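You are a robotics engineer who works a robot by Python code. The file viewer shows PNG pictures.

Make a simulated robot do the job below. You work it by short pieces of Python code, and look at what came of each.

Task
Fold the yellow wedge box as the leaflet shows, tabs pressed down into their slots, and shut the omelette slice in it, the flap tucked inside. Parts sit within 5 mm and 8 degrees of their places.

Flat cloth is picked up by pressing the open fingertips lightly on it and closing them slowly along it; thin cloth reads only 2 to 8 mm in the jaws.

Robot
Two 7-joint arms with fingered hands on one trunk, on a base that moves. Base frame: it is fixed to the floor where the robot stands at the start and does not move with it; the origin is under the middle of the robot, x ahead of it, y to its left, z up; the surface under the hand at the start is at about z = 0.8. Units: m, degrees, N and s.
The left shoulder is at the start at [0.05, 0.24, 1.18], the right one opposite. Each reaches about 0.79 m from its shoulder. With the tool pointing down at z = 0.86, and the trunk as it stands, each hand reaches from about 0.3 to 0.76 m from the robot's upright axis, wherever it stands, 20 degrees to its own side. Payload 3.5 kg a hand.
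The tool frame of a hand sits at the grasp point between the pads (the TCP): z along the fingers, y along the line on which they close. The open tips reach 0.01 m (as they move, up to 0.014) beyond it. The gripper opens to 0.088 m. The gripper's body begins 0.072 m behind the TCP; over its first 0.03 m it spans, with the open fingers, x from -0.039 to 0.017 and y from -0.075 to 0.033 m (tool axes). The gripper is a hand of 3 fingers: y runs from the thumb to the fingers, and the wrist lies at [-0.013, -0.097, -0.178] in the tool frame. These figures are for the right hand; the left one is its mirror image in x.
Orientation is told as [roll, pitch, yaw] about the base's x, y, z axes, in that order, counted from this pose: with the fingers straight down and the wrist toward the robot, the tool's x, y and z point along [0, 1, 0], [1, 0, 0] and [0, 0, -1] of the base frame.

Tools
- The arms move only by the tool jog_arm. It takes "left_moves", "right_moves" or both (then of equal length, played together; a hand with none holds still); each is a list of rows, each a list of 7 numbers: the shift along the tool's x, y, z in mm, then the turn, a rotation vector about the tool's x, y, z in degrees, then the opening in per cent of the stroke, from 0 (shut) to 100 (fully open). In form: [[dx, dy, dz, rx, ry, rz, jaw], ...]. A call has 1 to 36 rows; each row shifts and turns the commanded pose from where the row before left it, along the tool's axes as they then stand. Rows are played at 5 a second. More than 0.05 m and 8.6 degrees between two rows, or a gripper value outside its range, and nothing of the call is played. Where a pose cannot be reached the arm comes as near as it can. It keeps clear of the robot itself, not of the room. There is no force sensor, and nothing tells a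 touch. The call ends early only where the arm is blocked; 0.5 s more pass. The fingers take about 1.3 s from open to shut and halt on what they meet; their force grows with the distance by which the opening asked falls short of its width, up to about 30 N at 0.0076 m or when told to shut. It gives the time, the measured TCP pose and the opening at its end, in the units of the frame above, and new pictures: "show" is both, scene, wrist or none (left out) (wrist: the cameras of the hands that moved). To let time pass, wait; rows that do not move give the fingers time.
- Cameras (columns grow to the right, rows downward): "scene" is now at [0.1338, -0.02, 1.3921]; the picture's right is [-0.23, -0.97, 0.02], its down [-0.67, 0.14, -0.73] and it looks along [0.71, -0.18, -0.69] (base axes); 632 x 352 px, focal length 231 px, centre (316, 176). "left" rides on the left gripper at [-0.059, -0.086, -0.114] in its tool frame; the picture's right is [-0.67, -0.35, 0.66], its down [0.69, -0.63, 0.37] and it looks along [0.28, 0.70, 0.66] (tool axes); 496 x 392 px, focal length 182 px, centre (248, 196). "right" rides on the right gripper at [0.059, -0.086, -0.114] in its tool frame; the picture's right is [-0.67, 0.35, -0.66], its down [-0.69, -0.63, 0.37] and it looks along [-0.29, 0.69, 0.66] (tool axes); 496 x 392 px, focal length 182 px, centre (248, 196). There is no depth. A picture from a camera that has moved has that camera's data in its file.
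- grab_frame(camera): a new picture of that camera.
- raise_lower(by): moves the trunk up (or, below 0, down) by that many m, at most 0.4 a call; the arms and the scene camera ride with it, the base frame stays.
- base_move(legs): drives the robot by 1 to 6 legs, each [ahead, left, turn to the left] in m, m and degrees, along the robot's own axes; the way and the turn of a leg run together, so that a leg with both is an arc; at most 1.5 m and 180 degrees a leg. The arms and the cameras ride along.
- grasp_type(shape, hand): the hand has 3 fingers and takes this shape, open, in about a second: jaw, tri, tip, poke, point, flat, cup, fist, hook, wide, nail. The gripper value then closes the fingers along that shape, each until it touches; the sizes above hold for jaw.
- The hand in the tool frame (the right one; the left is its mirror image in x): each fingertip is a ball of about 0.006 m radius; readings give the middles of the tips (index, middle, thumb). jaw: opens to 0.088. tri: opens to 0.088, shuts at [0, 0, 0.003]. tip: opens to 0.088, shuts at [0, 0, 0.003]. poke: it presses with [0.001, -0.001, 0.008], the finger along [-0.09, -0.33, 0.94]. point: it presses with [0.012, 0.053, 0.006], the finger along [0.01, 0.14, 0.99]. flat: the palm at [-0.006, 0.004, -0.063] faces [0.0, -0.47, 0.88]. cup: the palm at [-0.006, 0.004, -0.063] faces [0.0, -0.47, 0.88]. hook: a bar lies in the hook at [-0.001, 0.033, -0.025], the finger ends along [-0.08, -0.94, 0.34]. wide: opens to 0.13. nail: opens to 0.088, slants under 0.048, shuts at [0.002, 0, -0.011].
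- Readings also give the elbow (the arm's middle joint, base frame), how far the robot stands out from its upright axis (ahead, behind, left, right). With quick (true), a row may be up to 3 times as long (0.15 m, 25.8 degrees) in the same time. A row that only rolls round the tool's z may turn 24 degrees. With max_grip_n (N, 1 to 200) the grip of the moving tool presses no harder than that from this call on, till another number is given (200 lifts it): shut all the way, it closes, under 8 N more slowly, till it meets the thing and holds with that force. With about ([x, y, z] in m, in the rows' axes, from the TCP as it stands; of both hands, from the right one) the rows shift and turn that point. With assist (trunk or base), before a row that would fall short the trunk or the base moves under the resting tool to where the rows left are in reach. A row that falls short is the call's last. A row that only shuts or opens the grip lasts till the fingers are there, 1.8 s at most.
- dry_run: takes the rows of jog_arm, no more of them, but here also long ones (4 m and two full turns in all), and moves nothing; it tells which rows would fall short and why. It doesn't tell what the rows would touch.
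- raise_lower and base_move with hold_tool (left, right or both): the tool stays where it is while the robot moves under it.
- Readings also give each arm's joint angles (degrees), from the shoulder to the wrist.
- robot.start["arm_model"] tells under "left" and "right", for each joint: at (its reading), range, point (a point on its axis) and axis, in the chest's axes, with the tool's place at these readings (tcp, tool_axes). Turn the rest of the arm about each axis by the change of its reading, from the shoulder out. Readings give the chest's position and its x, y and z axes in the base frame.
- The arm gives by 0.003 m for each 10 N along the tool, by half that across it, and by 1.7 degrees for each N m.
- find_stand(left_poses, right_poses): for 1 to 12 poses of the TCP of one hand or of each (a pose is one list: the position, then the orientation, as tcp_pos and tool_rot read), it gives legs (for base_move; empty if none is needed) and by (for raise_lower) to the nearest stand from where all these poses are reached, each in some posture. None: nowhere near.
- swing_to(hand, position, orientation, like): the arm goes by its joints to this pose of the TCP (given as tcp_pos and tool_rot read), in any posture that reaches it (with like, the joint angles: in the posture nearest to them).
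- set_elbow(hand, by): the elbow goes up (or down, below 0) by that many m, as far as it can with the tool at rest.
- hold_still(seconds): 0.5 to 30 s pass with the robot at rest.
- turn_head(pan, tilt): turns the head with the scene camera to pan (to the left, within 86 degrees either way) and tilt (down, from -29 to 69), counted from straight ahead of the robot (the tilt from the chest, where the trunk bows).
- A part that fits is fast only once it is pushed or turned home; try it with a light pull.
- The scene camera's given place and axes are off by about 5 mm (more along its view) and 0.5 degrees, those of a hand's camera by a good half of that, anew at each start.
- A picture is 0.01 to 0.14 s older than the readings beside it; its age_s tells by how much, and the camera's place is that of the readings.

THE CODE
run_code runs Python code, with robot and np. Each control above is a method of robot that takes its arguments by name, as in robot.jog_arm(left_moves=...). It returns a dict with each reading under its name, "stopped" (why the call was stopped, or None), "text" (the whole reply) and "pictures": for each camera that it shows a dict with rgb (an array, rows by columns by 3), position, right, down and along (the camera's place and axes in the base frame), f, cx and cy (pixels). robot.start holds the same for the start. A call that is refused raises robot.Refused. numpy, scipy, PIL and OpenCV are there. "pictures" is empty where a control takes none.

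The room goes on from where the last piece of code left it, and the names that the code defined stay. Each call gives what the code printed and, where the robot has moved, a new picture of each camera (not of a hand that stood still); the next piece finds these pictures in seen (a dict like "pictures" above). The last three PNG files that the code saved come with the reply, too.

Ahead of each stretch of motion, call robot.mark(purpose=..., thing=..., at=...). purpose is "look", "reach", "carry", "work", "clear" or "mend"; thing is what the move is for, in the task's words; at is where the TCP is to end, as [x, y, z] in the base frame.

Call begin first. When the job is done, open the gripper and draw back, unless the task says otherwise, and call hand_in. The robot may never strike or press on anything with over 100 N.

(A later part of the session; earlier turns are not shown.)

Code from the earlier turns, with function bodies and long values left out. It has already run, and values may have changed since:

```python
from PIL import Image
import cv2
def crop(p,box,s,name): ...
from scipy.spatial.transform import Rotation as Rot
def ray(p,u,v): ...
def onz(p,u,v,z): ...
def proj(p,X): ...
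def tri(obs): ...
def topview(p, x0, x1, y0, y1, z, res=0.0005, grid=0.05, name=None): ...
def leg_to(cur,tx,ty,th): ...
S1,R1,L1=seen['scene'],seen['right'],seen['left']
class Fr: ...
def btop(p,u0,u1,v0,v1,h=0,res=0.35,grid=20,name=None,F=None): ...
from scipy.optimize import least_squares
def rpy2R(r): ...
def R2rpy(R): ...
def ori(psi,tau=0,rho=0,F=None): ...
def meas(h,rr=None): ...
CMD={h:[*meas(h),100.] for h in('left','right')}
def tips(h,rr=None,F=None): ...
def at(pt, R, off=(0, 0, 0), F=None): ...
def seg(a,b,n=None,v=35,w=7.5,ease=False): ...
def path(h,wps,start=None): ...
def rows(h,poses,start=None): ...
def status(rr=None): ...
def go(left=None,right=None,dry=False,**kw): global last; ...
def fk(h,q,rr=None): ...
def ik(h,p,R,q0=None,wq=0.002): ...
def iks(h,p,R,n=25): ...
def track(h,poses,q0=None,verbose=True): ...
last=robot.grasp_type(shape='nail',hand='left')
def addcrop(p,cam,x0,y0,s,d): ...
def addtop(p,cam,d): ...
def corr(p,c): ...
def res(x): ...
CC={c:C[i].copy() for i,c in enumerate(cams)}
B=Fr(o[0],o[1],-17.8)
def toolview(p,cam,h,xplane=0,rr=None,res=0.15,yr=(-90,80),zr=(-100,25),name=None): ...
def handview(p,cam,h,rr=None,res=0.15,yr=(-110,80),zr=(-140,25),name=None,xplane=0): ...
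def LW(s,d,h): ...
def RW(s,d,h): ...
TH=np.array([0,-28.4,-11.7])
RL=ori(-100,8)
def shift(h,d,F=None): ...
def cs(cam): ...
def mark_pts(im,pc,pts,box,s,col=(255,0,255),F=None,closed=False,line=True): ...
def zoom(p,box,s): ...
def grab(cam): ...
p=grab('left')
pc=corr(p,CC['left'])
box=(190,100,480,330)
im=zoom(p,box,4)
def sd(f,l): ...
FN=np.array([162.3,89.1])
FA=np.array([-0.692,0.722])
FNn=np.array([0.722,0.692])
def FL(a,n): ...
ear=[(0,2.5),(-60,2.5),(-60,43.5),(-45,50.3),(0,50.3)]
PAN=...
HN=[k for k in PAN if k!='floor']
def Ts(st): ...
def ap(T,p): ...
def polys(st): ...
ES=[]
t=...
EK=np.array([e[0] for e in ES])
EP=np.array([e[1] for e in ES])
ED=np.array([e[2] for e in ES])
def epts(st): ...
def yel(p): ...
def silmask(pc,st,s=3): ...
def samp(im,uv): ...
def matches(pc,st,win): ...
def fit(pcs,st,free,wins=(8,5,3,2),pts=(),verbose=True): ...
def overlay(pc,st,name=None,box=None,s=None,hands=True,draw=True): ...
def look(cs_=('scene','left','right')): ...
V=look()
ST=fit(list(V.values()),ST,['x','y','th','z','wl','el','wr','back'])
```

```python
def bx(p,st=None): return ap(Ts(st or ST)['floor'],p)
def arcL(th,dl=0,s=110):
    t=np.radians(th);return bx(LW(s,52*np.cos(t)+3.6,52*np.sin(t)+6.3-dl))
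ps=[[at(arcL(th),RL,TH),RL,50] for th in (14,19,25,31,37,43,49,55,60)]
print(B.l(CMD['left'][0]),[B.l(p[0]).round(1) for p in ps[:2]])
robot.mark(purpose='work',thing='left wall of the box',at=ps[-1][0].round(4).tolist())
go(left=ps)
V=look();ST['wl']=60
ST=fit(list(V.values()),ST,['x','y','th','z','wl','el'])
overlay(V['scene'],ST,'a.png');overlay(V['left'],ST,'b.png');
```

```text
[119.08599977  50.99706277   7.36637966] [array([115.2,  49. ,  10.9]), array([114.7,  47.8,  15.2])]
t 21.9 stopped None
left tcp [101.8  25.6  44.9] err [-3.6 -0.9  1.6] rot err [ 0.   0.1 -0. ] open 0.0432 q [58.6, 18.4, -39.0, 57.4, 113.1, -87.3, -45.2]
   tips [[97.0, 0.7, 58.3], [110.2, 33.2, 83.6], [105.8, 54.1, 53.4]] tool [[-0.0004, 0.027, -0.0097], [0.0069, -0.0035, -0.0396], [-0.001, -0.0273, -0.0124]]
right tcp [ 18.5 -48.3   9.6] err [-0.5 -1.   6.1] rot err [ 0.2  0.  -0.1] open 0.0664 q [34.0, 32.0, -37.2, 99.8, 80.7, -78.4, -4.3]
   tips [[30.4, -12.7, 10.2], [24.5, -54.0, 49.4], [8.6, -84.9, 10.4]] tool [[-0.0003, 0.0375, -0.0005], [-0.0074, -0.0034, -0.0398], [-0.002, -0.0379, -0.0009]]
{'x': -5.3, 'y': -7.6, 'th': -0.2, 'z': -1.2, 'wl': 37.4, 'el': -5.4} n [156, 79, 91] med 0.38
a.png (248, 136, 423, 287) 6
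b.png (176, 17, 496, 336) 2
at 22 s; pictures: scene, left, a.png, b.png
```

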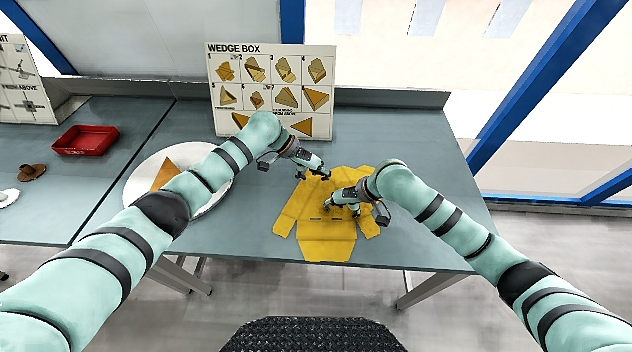

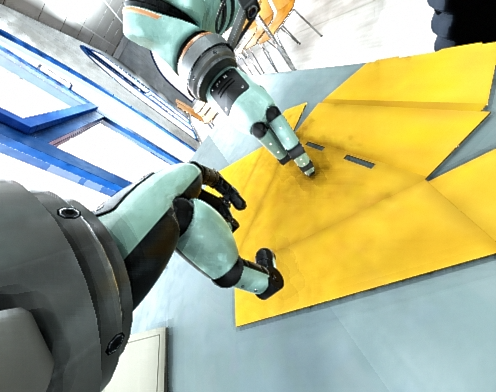

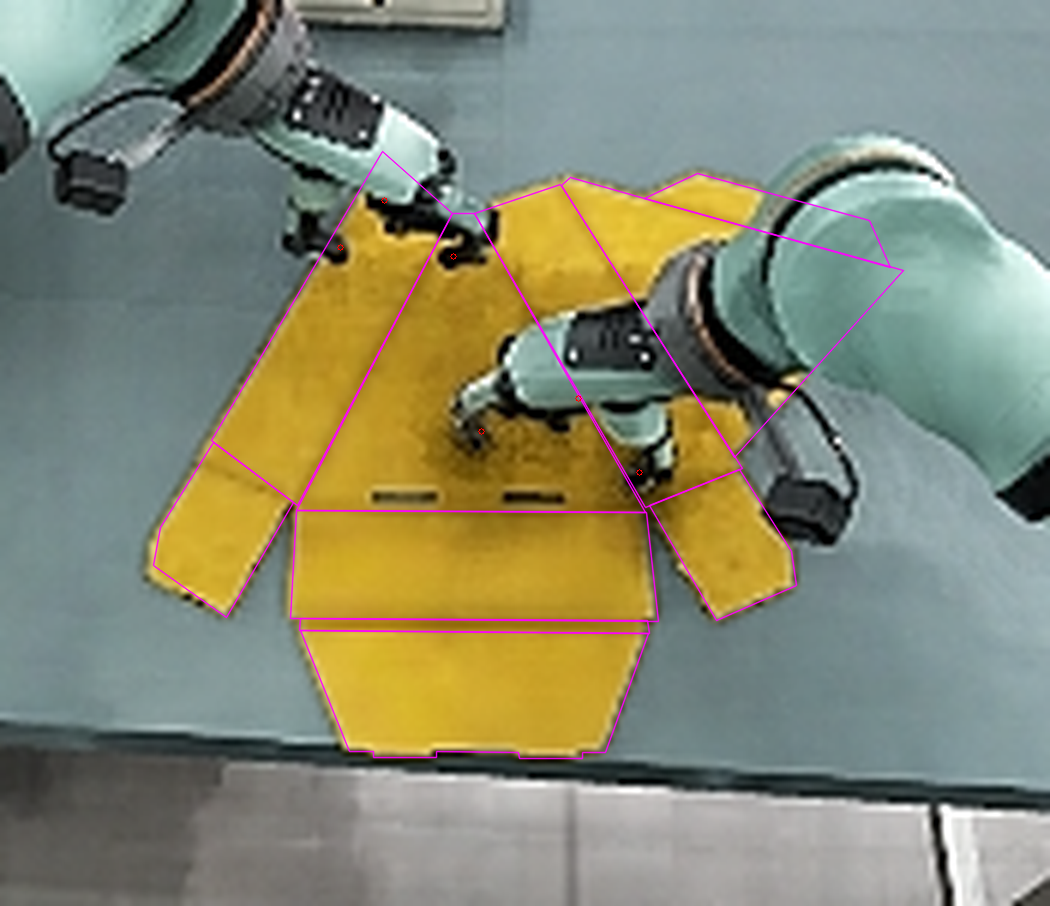

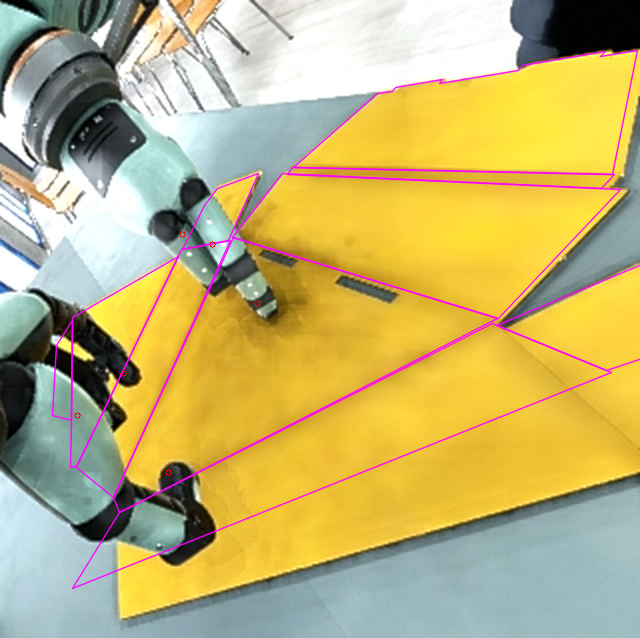

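```python
ST.update(wl=3,el=0,z=-0.4)
ST=fit(list(V.values()),ST,['x','y','th','z','wl','el','wr','back'])
overlay(V['left'],ST,'b.png',box=(176,17,496,336),s=3);overlay(V['right'],ST,'c.png',box=(150,0,400,200),s=4);
print(last['text'])
```

```text
{'x': -5.1, 'y': -6.1, 'th': -0.5, 'z': -0.9, 'wl': 1.2, 'el': -0.3, 'wr': 0.6, 'back': 0.4} n [156, 127, 91] med 0.25
b.png (176, 17, 496, 336) 3
c.png (150, 0, 400, 200) 4
time: 21.9
left_tcp_pos: [0.5849, -0.388, 0.8449]
left_tool_rot: [-0.1, -8.0, -117.8]
left_opening: 0.0432
left_shape: nail
left_fingertips: [[-0.0004, 0.027, -0.0097], [0.0069, -0.0035, -0.0396], [-0.001, -0.0273, -0.0124]]
left_joint angles: [58.6, 18.4, -39.0, 57.4, 113.1, -87.3, -45.2]
left_elbow: [0.4669, -0.0683, 1.0236]
right_tcp_pos: [0.483, -0.4329, 0.8096]
right_tool_rot: [0.1, -0.2, 54.1]
right_opening: 0.0664
right_shape: nail
right_fingertips: [[-0.0003, 0.0375, -0.0005], [-0.0074, -0.0034, -0.0398], [-0.002, -0.0379, -0.0009]]
right_joint angles: [34.0, 32.0, -37.2, 99.8, 80.7, -78.4, -4.3]
right_elbow: [0.1787, -0.6425, 0.9582]
left joints allow a turn about the tool's z of: [30.0, -160.0]
trunk travel left (down, up): [-0.257, 0.197]
robot x, y, heading: [0.0875, -0.2293, -17.8]
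stands out: [0.62, 0.258, 0.345, 0.441]
chest position: [0.0879, -0.2299, 1.1804]
chest axes: [[0.9464, -0.3052, -0.1055], [0.307, 0.9517, 0.0004], [0.1003, -0.0328, 0.9944]]
head pan, tilt: [0.0, 45.9]
at 22 s; pictures: b.png, c.png
```

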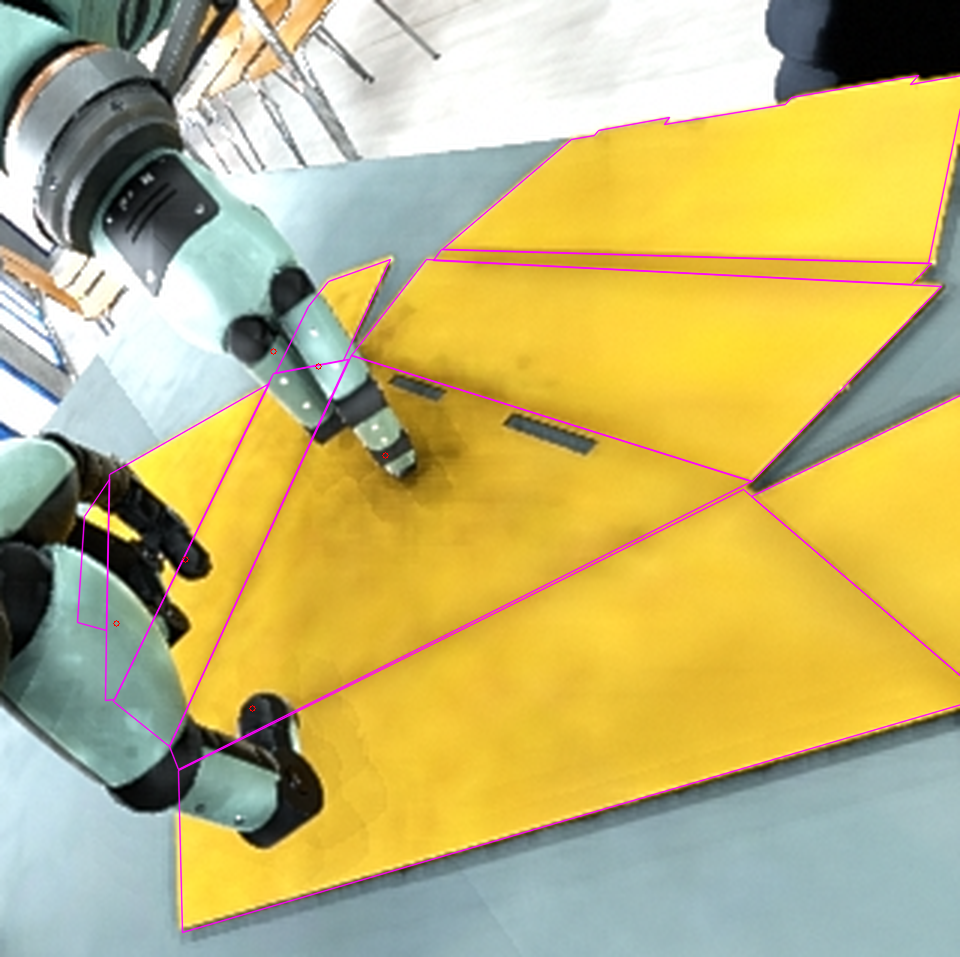

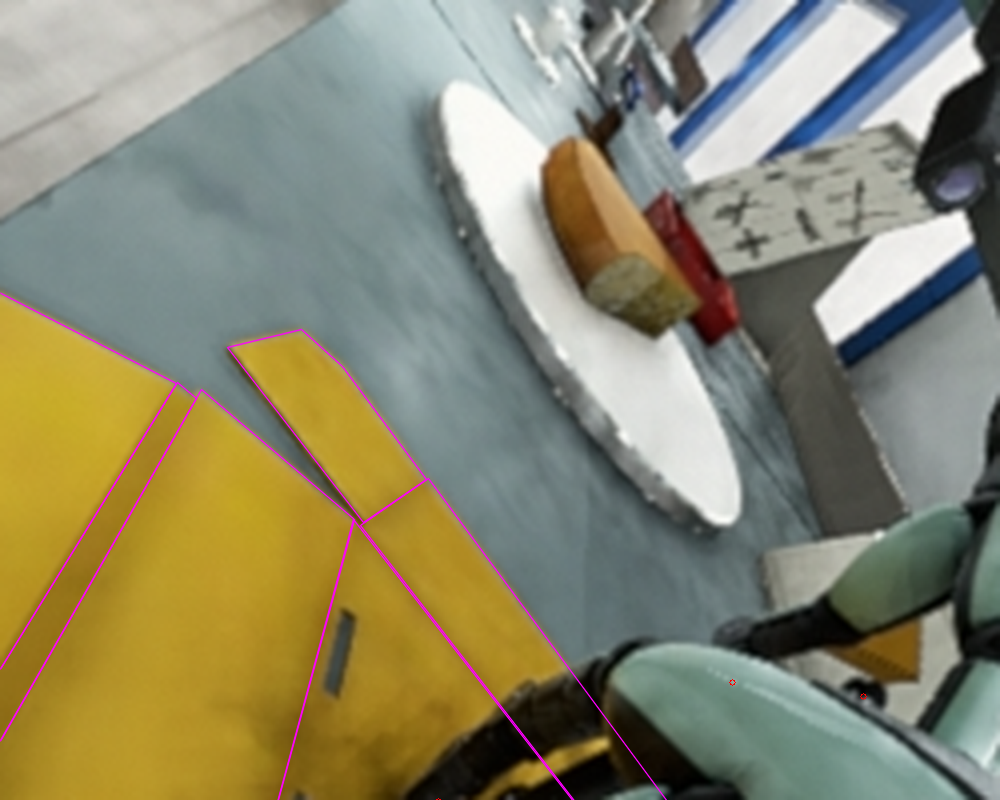

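```python
for c,nm in(('right','a.png'),('left','b.png')):
    pc=V[c];box=(0,0,496,392);im=zoom(pc,box,2)
    for u in(-150,-200,-260,-300):
        pts=np.array([(u,v,0) for v in range(-80,81,10)],float)
        if ((B.w(pts)-pc['position'])@pc['along']).min()>0.01: mark_pts(im,pc,pts,box,2)
    Image.fromarray(im).save(nm)
btop(corr(S1,CC['scene']),-180,-60,-250,250,h=-2,res=0.45,grid=20,name='c.png');
print(B.l([0.0875,-0.2293,0.8]))
```

```text
[-420.31163732   24.65679804    0.        ]
at 22 s; pictures: a.png, b.png, c.png
```

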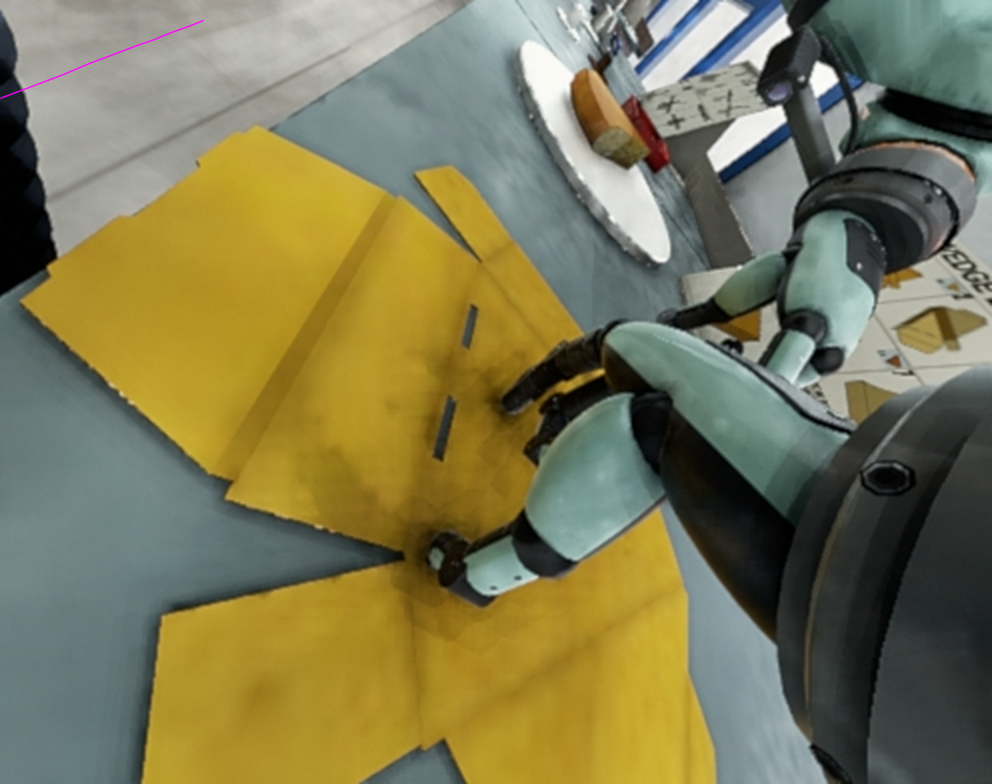

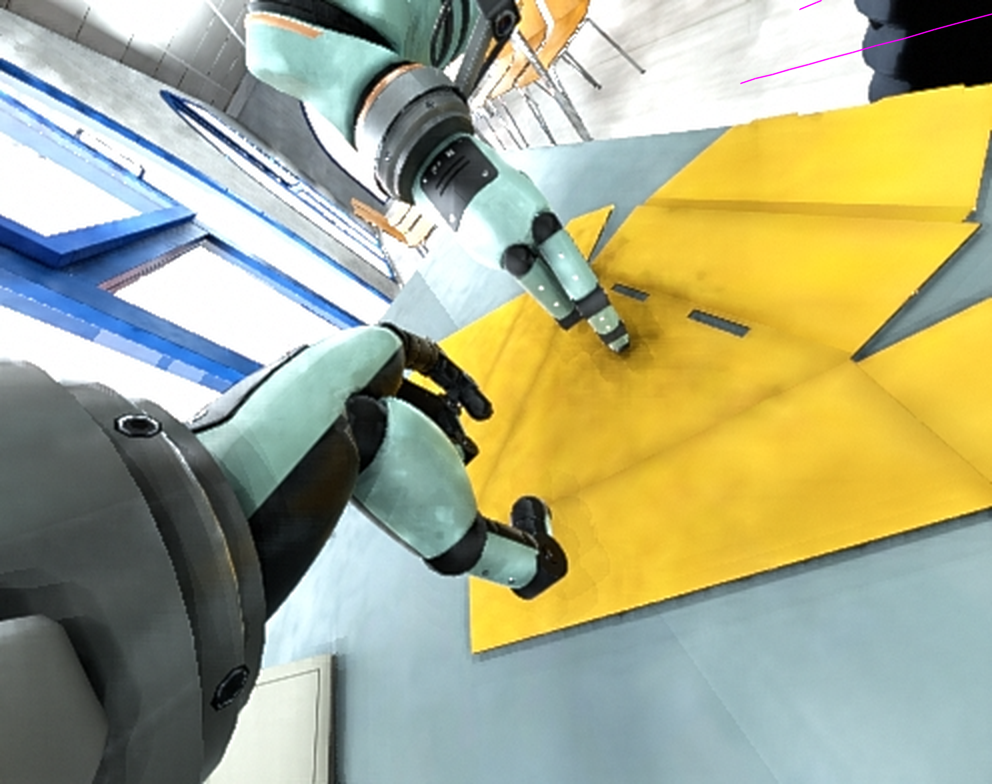

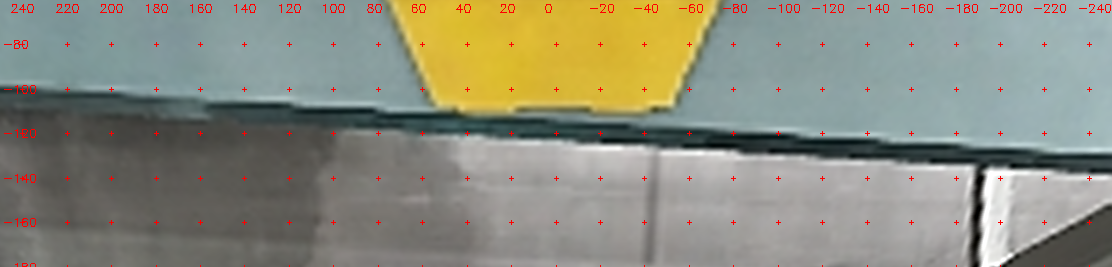

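```python
def smooth(poses,start,it=1):
    P_=np.array([start[0]]+[p[0] for p in poses])
    for _ in range(it): P_[1:-1]=0.25*P_[:-2]+0.5*P_[1:-1]+0.25*P_[2:]
    return [[P_[i+1],p[1],p[2]] for i,p in enumerate(poses)]
RR=ori(75,0);IXO=(0.4,47.6,1.1)
pr=at(bx((98,-2,18)),RR,IXO)
STN=dict(ST);STN.update(x=-146,y=-8,th=-4)
RL=ori(-72,22)
pl=at(bx(LW(-3,70,45),STN)+[60,0,0],RL,TH)
Lp=path('left',[(shift('left',(-10,70,20)),ori(-92,12),50,dict(n=3)),(pl,RL,50,dict(n=5))])
Rp=path('right',[(shift('right',(0,-2,18)),RR,85,dict(n=3)),(pr,RR,100,dict(n=5))])
Lp=smooth(Lp,CMD['left']);Rp=smooth(Rp,CMD['right'])
robot.mark(purpose='mend',thing='box floor (new hold to slide the blank to the table edge)',at=pr.round(4).tolist())
go(left=Lp,right=Rp);
r0=last
last=robot.base_move(legs=[[-0.06,0,0]],hold_tool='right')
print(last['robot x, y, heading'],last['stopped'])
def rebase(h,g=None): CMD[h]=[*meas(h),CMD[h][2] if g is None else g]
status();rebase('left');rebase('right')
```

```text
t 24.6 stopped None
left tcp [-40.8 105.2  44.1] err [-1.6 -1.1  0.2] rot err [-0.1 -0.   0. ] open 0.0432 q [15.4, 39.1, -28.6, 116.1, 87.6, -58.6, -22.6]
   tips [[-34.6, 84.8, 63.2], [-39.8, 124.6, 79.5], [-51.0, 133.4, 45.3]] tool [[-0.0004, 0.027, -0.0097], [0.0069, -0.0035, -0.0396], [-0.001, -0.0273, -0.0124]]
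right tcp [ 81.8 -55.   17.9] err [ 0.8  0.1 -0.3] rot err [-0.2 -0.  -0.3] open 0.0857 q [43.3, 29.6, -36.0, 84.0, 89.3, -79.3, -15.5]
   tips [[93.4, -6.6, 15.6], [88.0, -60.1, 57.7], [67.7, -102.9, 16.8]] tool [[0.0015, 0.0497, 0.0021], [-0.0074, -0.0034, -0.0398], [0.0009, -0.0499, 0.0013]]
[0.0343, -0.2096, -17.9] None
t 26.5 stopped None
left tcp [-96.7 104.7  43.8] err [-57.5  -1.6  -0.1] rot err [-0.1  0.1 -0. ] open 0.0432 q [15.5, 39.1, -28.6, 116.1, 87.6, -58.6, -22.6]
   tips [[-90.5, 84.3, 62.9], [-95.7, 124.1, 79.2], [-106.9, 132.9, 45.0]] tool [[-0.0004, 0.027, -0.0097], [0.0069, -0.0035, -0.0396], [-0.001, -0.0273, -0.0124]]
right tcp [ 84.8 -54.6  16.3] err [ 3.8  0.4 -1.9] rot err [-0.1  0.1 -0.2] open 0.0857 q [52.4, 23.8, -34.3, 63.3, 93.3, -78.7, -27.1]
   tips [[96.4, -6.3, 14.1], [91.1, -59.8, 56.1], [70.9, -102.5, 15.1]] tool [[0.0015, 0.0497, 0.0021], [-0.0074, -0.0034, -0.0398], [0.0009, -0.0499, 0.0013]]
at 26 s; pictures: scene, right, left
```

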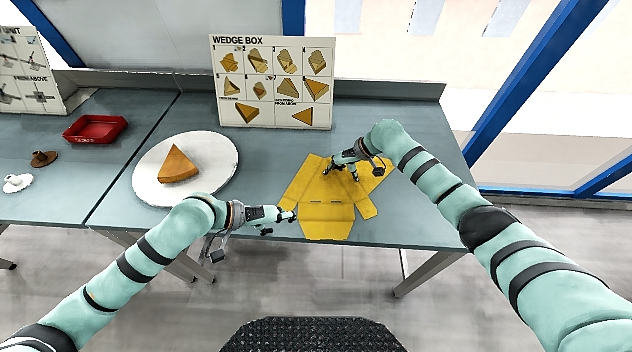

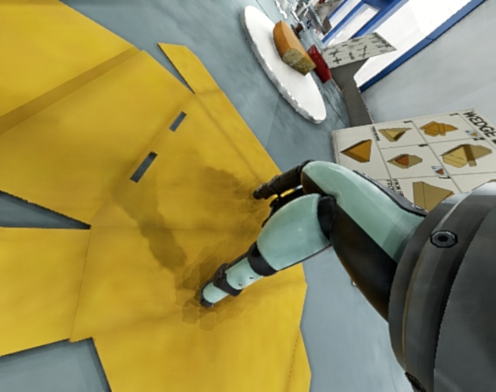

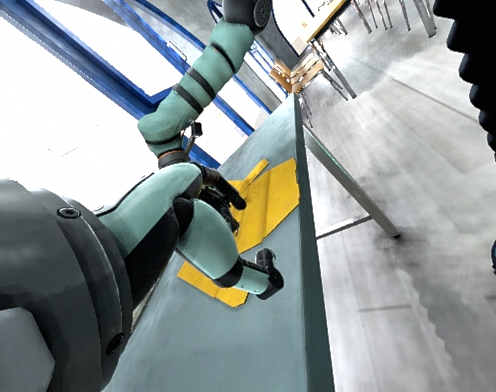

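```python
V=look();ST=fit(list(V.values()),ST,['x','y','th','z'])
p0=B.l(CMD['right'][0]);p0[2]=4.5
loc=ap(np.linalg.inv(Ts(ST)['floor']),p0);p1=bx(loc,STN);p1[2]=4.5
RR2=ori(75+STN['th']-ST['th'],0)
robot.mark(purpose='work',thing='yellow wedge box blank (slide to the table edge)',at=B.w(p1).round(4).tolist())
go(right=path('right',[(B.w(p0+[0,0,4]),RR,100,dict(n=2)),(B.w(p0),RR,100,dict(n=2))]));
e=B.l(meas('right')[0])[2]-4.5;print('give',e)
if e>1.5:
    ts=np.linspace(0,1,13)[1:];ts=ts*ts*(3-2*ts)
    ps=[[B.w(p0+(p1-p0)*t),ori(75+(STN['th']-ST['th'])*t,0),100] for t in ts]
    go(right=ps)
    V=look();ST=fit(list(V.values()),STN,['x','y','th','z','back','inner'],wins=(12,8,5,3,2))
    overlay(V['scene'],ST,'a.png');overlay(V['left'],ST,'b.png')
```

```text
{'x': -5.4, 'y': -7.6, 'th': -0.5, 'z': -0.1} n [167, 136, 92] med 0.24
t 27.4 stopped None
left tcp [-98.3 104.2  44.2] err [-1.6 -0.5  0.4] rot err [ 0.  -0.1  0. ] open 0.0432 q [15.4, 39.1, -28.6, 116.1, 87.6, -58.6, -22.6]
   tips [[-92.1, 83.8, 63.3], [-97.4, 123.6, 79.6], [-108.5, 132.4, 45.4]] tool [[-0.0004, 0.027, -0.0097], [0.0069, -0.0035, -0.0396], [-0.001, -0.0273, -0.0124]]
right tcp [ 84.9 -54.5   8.3] err [0.1 0.1 3.8] rot err [ 0.   0.  -0.2] open 0.0867 q [51.9, 23.1, -34.2, 61.8, 92.7, -77.6, -28.8]
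   tips [[96.5, -6.1, 6.2], [91.1, -59.7, 48.1], [71.4, -103.5, 7.3]] tool [[0.0015, 0.0497, 0.0021], [-0.0074, -0.0034, -0.0398], [0.0002, -0.0508, 0.001]]
give 3.7999999999999723
t 30.1 stopped None
left tcp [-97.8 104.   44.1] err [-1.1 -0.7  0.3] rot err [ 0.  -0.1  0. ] open 0.0432 q [15.5, 39.1, -28.6, 116.0, 87.7, -58.6, -22.7]
   tips [[-91.6, 83.6, 63.2], [-96.9, 123.4, 79.5], [-108.0, 132.2, 45.3]] tool [[-0.0004, 0.027, -0.0097], [0.0069, -0.0035, -0.0396], [-0.001, -0.0273, -0.0124]]
right tcp [-57.9 -59.8   8.6] err [0.9 0.6 4.1] rot err [ 0.  -0.3  0.2] open 0.0853 q [31.6, 35.9, -38.3, 104.9, 80.3, -76.7, -2.9]
   tips [[-43.8, -12.2, 6.6], [-52.2, -65.4, 48.4], [-74.7, -107.1, 7.5]] tool [[0.0015, 0.0497, 0.0021], [-0.0074, -0.0034, -0.0398], [0.0011, -0.0502, 0.001]]
{'x': -140.4, 'y': -7.8, 'th': -4.5, 'z': -0.3, 'back': -0.4, 'inner': 1.2} n [164, 155, 91] med 0.43
a.png (244, 159, 434, 324) 5
b.png (190, 58, 476, 296) 3
at 30 s; pictures: scene, right, a.png, b.png
```

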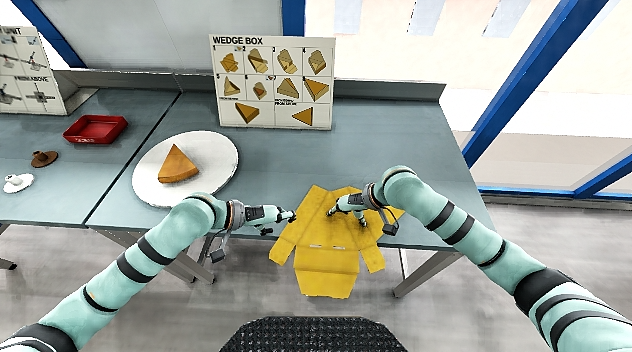

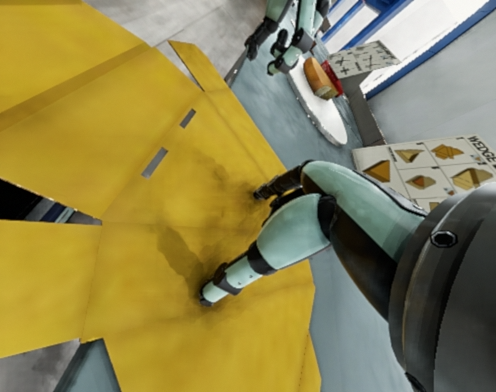

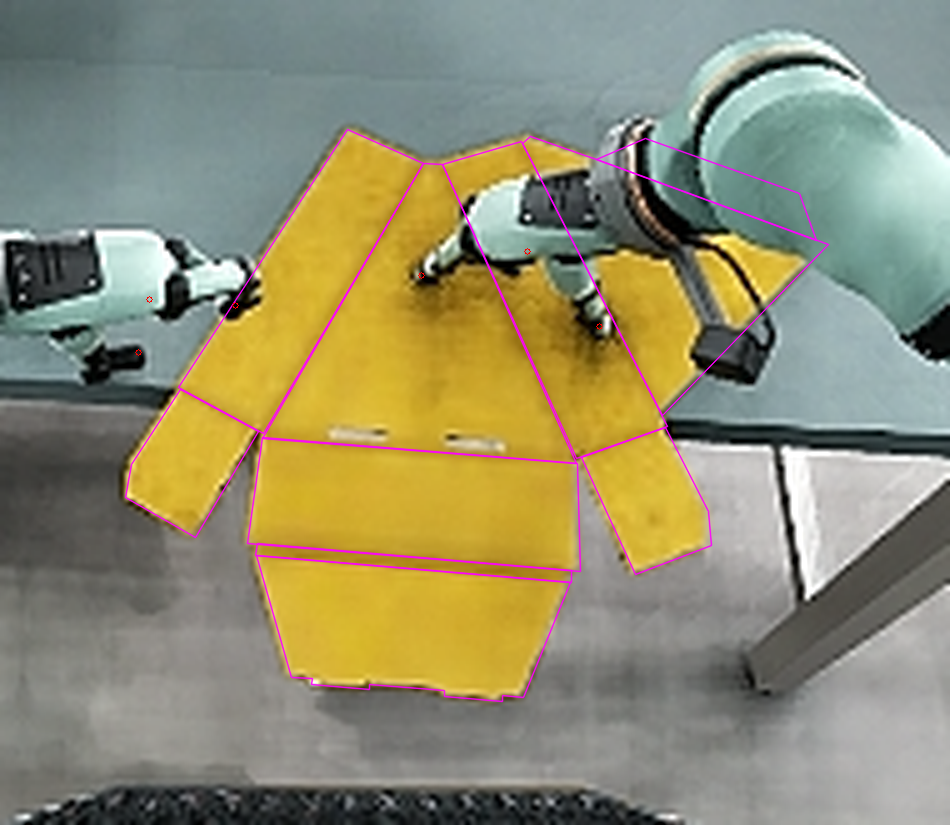

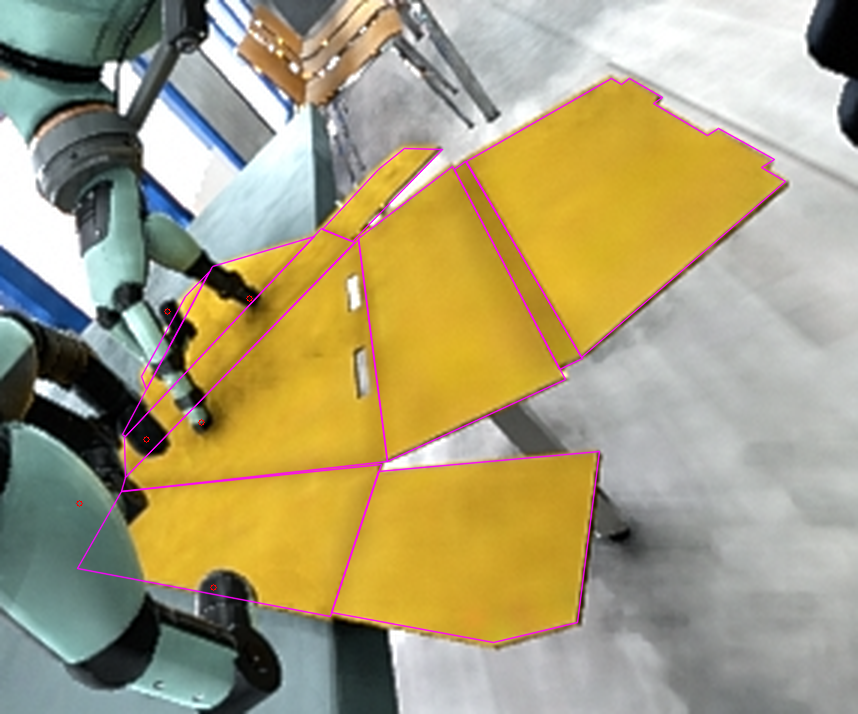

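```python
def boxfr(st):
    o=B.w([st['x'],st['y'],0]);return Fr(o[0],o[1],B.th+st['th'])
btop(V['left'],-70,70,60,200,h=-1,res=0.2,grid=10,name='a.png',F=boxfr(ST))
btop(V['right'],-70,70,-200,-60,h=-1,res=0.2,grid=10,name='b.png',F=boxfr(ST));
def caps(h,shape,g):
    # capsules (a,b,r,name) in the tool frame, mm, right hand; g = opening per cent
    y=6.5+0.435*g
    sl=np.clip((100-g)/45,0,1) if shape=='nail' else 0
    tt=np.array([0,-y,1-13*sl**2]);it=np.array([0 if shape!='jaw' else 5,y-1,2-12*sl**2])
    a=np.radians(8+60*sl) if shape=='nail' else np.radians(5+20*(1-g/100))
    tip_=tt-20*np.array([0,np.sin(a),np.cos(a)]);tm=np.array([3,0.5*(tip_[1]-30),-46])
    C_=[(tt,tip_,7,'th_tip'),(tip_,tm,9,'th_prox'),(tm,(5,-33,-70),15,'th_base')]
    def finger(mcp,tip,a,nm):
        mcp=np.array(mcp,float);dip=tip+17*np.array([0,np.sin(a),-np.cos(a)]);d=dip-mcp;L=np.linalg.norm(d);l1,l2=42,25
        L2=min(L,l1+l2-.1);x=(l1*l1-l2*l2+L2*L2)/(2*L2);hh=np.sqrt(max(l1*l1-x*x,0));e=d/L;n=np.array([0,e[2],-e[1]]);pip=mcp+e*x+n*hh
        return [(tip,dip,6.5,nm+'_tip'),(dip,pip,7.5,nm+'_mid'),(pip,mcp,8.5,nm+'_prox')]
    C_+=finger((11,16,-69),it,a,'ix')
    if shape=='jaw': C_+=finger((-14,18,-71),np.array([-9,y-1,3]),a,'md')
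    else: C_+=[((-7,-3,-40),(-8,3,-26),6.5,'md_tip'),((-8,3,-26),(-10,28,-27),7.5,'md_mid'),((-10,28,-27),(-14,18,-71),8.5,'md_prox')]
    C_+=[((8,-38,-97),(9,14,-73),12,'palm'),((-12,-38,-97),(-12,16,-75),12,'palm'),((-13,-50,-116),(-13,-58,-126),30,'flange'),((-13,-78,-153),(-13,-97,-178),43,'wrist'),((59,-86,-114),(65,-100,-127),20,'cam'),((55,-95,-130),(0,-70,-140),10,'bracket')]
    m=np.array([1 if h=='right' else -1,1,1])
    return [(np.array(a,float)*m,np.array(b,float)*m,r_,n) for a,b,r_,n in C_]
def spheres(h,pose,shape):
    p,R,g=pose;o=[];rr=[];nn=[]
    for a,b,r_,n in caps(h,shape,g):
        for t in np.linspace(0,1,max(2,int(np.linalg.norm(b-a)/5))): o.append(a+(b-a)*t);rr.append(r_);nn.append(n)
    return B.l(p+np.array(o)@R.T/1000),np.array(rr),np.array(nn)
def pdist(X,pg):
    n=np.cross(pg[1]-pg[0],pg[2]-pg[0]);n/=np.linalg.norm(n);z=(X-pg[0])@n;e1=(pg[1]-pg[0])/np.linalg.norm(pg[1]-pg[0]);e2=np.cross(n,e1)
    c=np.stack([(pg-pg[0])@e1,(pg-pg[0])@e2],1).astype(np.float32);q=np.stack([(X-pg[0])@e1,(X-pg[0])@e2],1)
    d=np.array([max(0,-cv2.pointPolygonTest(c,(float(a),float(b)),True)) for a,b in q]);return np.hypot(d,z)
def tedge(v): return -115.0+0.0715*v
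def clear(h,pose,shape,st,other=None,thr=4,skip=()):
    X,rr,nn=spheres(h,pose,shape);out={}
    D={k:pdist(X,pg)-rr-0.8 for k,pg in polys(st).items()}
    D['table']=np.hypot(np.clip(tedge(X[:,1])-X[:,0],0,None),np.clip(X[:,2]+1.5,0,None))-rr
    if other is not None:
        Y,r2,n2=spheres(*other);D['hand']=(np.linalg.norm(X[:,None]-Y[None],axis=2)-r2[None]).min(1)-rr-8
    for k,d in D.items():
        for n in set(nn[d<thr]):
            if (n,k) not in skip: out[n+':'+k]=round(float(d[nn==n].min()),1)
    return dict(sorted(out.items()))
def drawhand(im,pc,h,pose,shape,box,s):
    X,rr,nn=spheres(h,pose,shape);W=B.w(X);dep=(W-pc['position'])@pc['along'];uv=(proj(pc,W)-box[:2])*s
    for a,r_,d in zip(uv,rr,dep):
        if d>0.03: cv2.circle(im,tuple(int(x) for x in a),int(r_/1000/d*pc['f']*s),(255,0,0),1)
box=(280,0,496,150);box=(170,70,330,220);im=zoom(V['left'],box,6);drawhand(im,V['left'],'right',[*meas('right'),100],'nail',box,6);Image.fromarray(im).save('c.png')
```

```text
at 30 s; pictures: a.png, b.png, c.png
```

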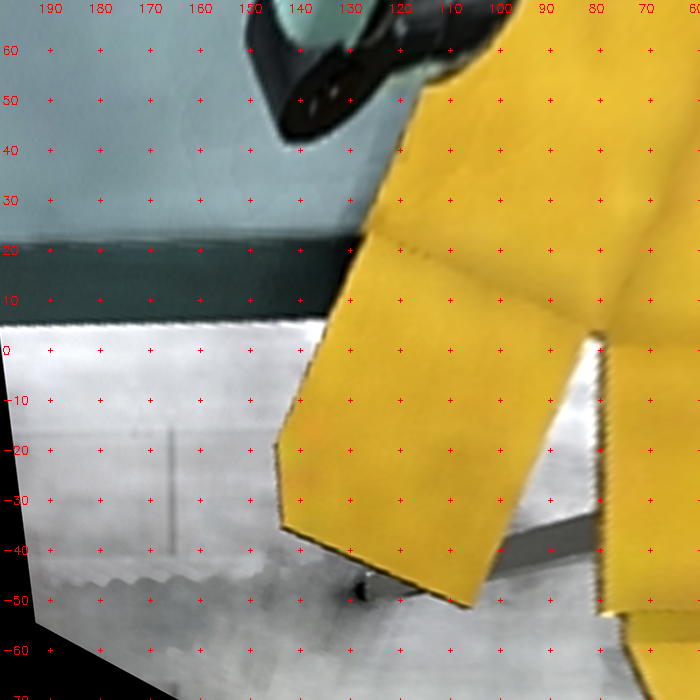

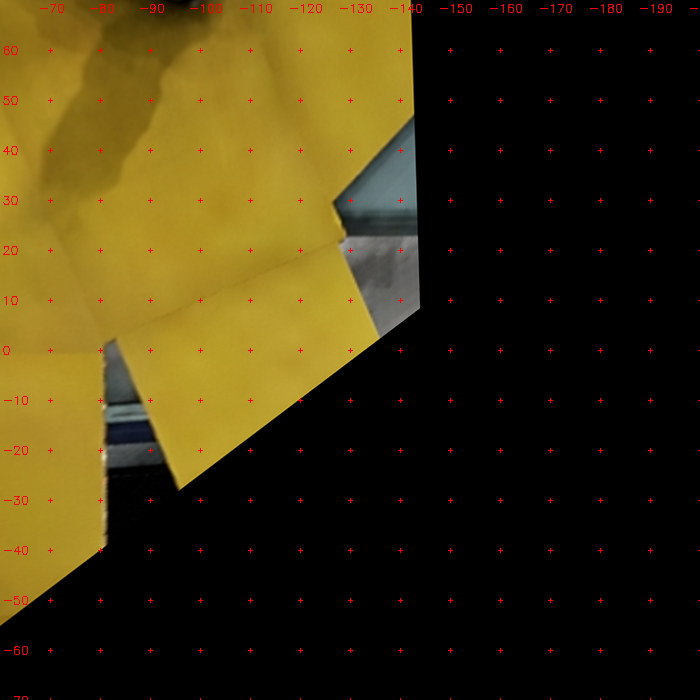

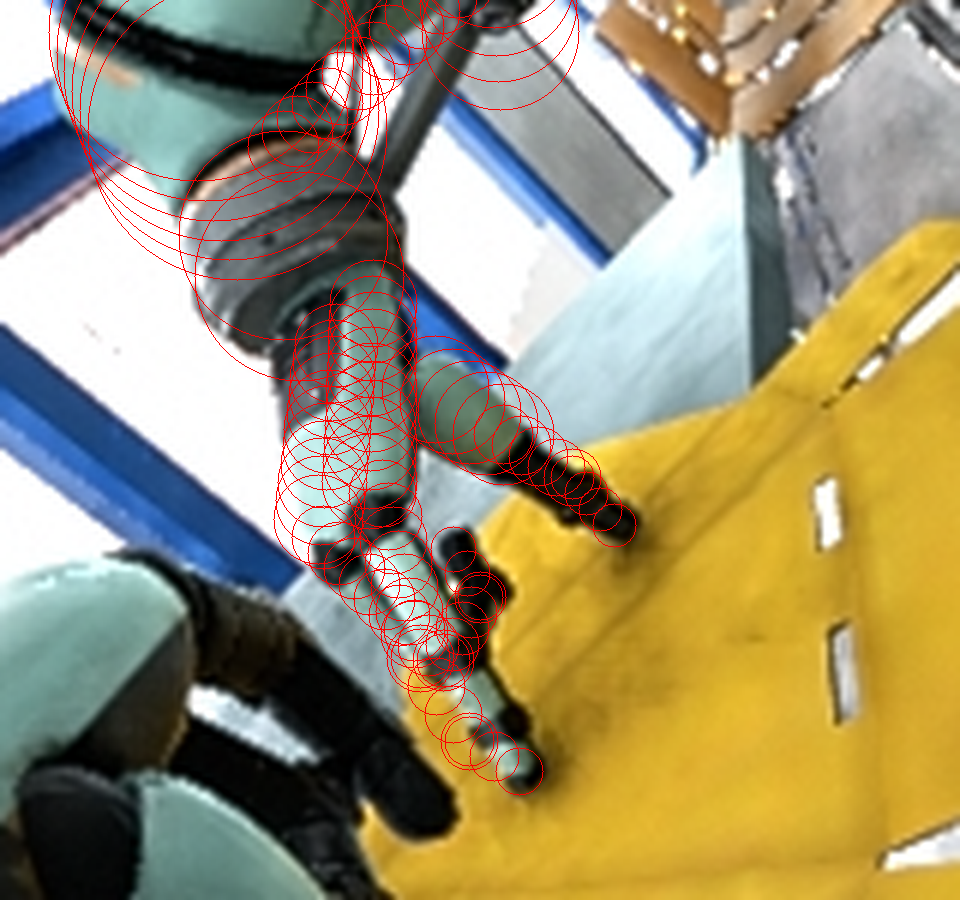

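```python
def tedge(v): return -116.7+0.079*v
def wallpt(W,th,r_,s,off=7.5,st=None):
    t=np.radians(th);return bx(W(s,r_*np.cos(t)+off*np.sin(t),r_*np.sin(t)-off*np.cos(t)),st)
RL=ori(-74,24)
pre=path('left',[(at(bx(LW(-20,68,22)),RL,TH),RL,50,dict(n=2)),(at(bx(LW(-20,67,-11)),RL,TH),RL,50,dict(n=3)),(at(bx(LW(-8,44,-12)),RL,TH),RL,50,dict(n=3))])
ths=[4,14,25,36,47,58,69,80,90]
arc=[[at(wallpt(LW,th,np.interp(th,[0,70],[43,39]),np.interp(th,[18,60],[-7,6])),RL,TH),RL,50] for th in ths]
for ps,th in zip(pre+arc,[0]*len(pre)+ths):
    t=dict(ST);t['wl']=th;print(th,clear('left',ps,'nail',t,('right',CMD['right'],'nail')))
go(left=pre+arc,dry=True);
```

```text
0 {}
0 {}
0 {}
0 {}
0 {'ix_tip:wl': 2.8}
0 {'ix_tip:wl': 2.4}
0 {'ix_tip:wl': 2.1, 'th_tip:el': 3.5}
0 {'ix_tip:table': 3.7, 'ix_tip:wl': 1.8, 'th_base:el': 1.7, 'th_prox:el': -1.4, 'th_tip:el': 3.8, 'th_tip:table': 3.8}
4 {'th_prox:el': -2.2, 'th_tip:el': -0.7, 'th_tip:table': 3.2, 'th_tip:wl': 2.2}
14 {'th_prox:el': -1.0, 'th_tip:el': -0.7, 'th_tip:wl': 2.2}
25 {'th_base:el': 3.8, 'th_prox:el': 0.4, 'th_tip:el': -0.6, 'th_tip:wl': 0.9}
36 {'th_base:el': 3.7, 'th_prox:el': 1.7, 'th_tip:el': -0.6, 'th_tip:wl': -0.4}
47 {'th_prox:el': 3.4, 'th_tip:el': -0.3, 'th_tip:wl': -0.5}
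58 {'th_tip:el': 1.3, 'th_tip:wl': -0.5}
69 {'th_tip:el': 1.7, 'th_tip:wl': -0.4}
80 {'th_tip:el': 1.8, 'th_tip:wl': -0.4}
90 {'th_tip:el': 1.8, 'th_tip:wl': -0.3}
17 rows; every row is in reach
left fingertips at the last pose, as now bent (base frame): [[0.382, -0.322, 0.86], [0.392, -0.283, 0.875], [0.384, -0.271, 0.84]]
at 30 s; pictures: scene
```

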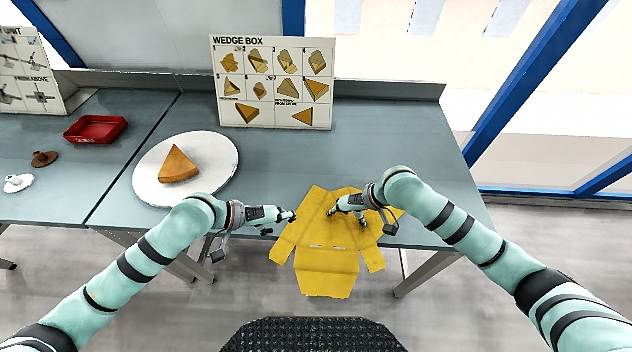

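```python
RL=ori(-76,32)
pre=path('left',[(at(bx(LW(-20,68,22)),RL,TH),RL,50,dict(n=2)),(at(bx(LW(-19,66,-11)),RL,TH),RL,50,dict(n=3)),(at(bx(LW(-8,45,-12)),RL,TH),RL,50,dict(n=3))])
arc=[[at(wallpt(LW,th,np.interp(th,[0,70],[44,39]),np.interp(th,[18,60],[-7.5,6])),RL,TH),RL,50] for th in ths]
for ps,th in zip(pre+arc,[0]*len(pre)+ths):
    t=dict(ST);t['wl']=th;c=clear('left',ps,'nail',t,('right',CMD['right'],'nail'),thr=2)
    if c: print(th,c)
robot.mark(purpose='reach',thing='left wall of the box',at=pre[-1][0].round(4).tolist())
go(left=pre)
robot.mark(purpose='work',thing='left wall of the box',at=arc[-1][0].round(4).tolist())
go(left=arc)
V=look();ST['wl']=88
ST=fit(list(V.values()),ST,['x','y','th','z','wl','el','back'])
overlay(V['scene'],ST,'a.png');overlay(V['left'],ST,'b.png');overlay(V['right'],ST,'c.png',box=(100,0,350,220));
```

```text
0 {'th_base:el': 1.6, 'th_prox:el': 1.3}
4 {'th_prox:el': 0.6, 'th_tip:el': -0.7}
14 {'th_prox:el': 1.3, 'th_tip:el': -0.7}
25 {'th_tip:el': -0.6, 'th_tip:wl': 1.1}
36 {'th_tip:el': -0.6, 'th_tip:wl': -0.4}
47 {'th_tip:el': -0.3, 'th_tip:wl': -0.5}
58 {'th_tip:el': 1.3, 'th_tip:wl': -0.5}
69 {'th_tip:el': 1.7, 'th_tip:wl': -0.4}
80 {'th_tip:el': 1.8, 'th_tip:wl': -0.3}
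90 {'th_tip:el': 1.8, 'th_tip:wl': -0.3}
t 32.7 stopped None
left tcp [-110.8   87.3   -6.9] err [-0.2  1.   0.3] rot err [ 0.1  0.1 -0.3] open 0.0432 q [9.5, 31.9, -28.4, 103.9, 103.5, -54.1, -53.6]
   tips [[-107.0, 69.9, 15.6], [-109.8, 112.1, 24.9], [-119.2, 116.7, -12.0]] tool [[-0.0004, 0.027, -0.0097], [0.0069, -0.0035, -0.0396], [-0.0011, -0.0287, -0.0118]]
right tcp [-58.6 -60.8   7.3] err [ 0.3 -0.3  2.8] rot err [ 0.  -0.2 -0.2] open 0.0881 q [31.3, 36.0, -38.3, 105.3, 79.8, -76.7, -2.1]
   tips [[-42.4, -12.8, 5.3], [-52.8, -66.4, 47.1], [-75.6, -109.4, 6.3]] tool [[0.0, 0.0506, 0.0021], [-0.0074, -0.0034, -0.0398], [0.0005, -0.0515, 0.0009]]
t 35.0 stopped None
left tcp [-115.9   47.3   43.6] err [-0.2  0.8 -0.2] rot err [ 0.1  0.1 -0.4] open 0.0432 q [13.7, 32.0, -32.1, 113.4, 91.1, -52.1, -35.7]
   tips [[-112.0, 29.9, 66.1], [-114.7, 72.2, 75.4], [-122.8, 76.2, 38.0]] tool [[-0.0004, 0.027, -0.0097], [0.0069, -0.0035, -0.0396], [0.0001, -0.0282, -0.011]]
right tcp [-58.4 -60.7   9. ] err [ 0.5 -0.3  4.5] rot err [ 0.6 -0.4 -0.1] open 0.0747 q [31.1, 36.0, -38.0, 105.4, 80.0, -76.2, -2.7]
   tips [[-44.2, -16.1, 7.8], [-52.8, -66.7, 48.8], [-73.8, -107.5, 6.9]] tool [[0.0008, 0.0468, 0.0018], [-0.0074, -0.0034, -0.0398], [-0.0003, -0.0493, 0.0015]]
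{'x': -143.4, 'y': -21.8, 'th': 1.5, 'z': -0.7, 'wl': 67.1, 'el': 1.2, 'back': 0.2} n [158, 106, 78] med 0.44
a.png (258, 156, 432, 324) 5
b.png (162, 94, 487, 295) 3
c.png (100, 0, 350, 220) 4
at 36 s; pictures: scene, right, left, a.png, b.png, c.png
```

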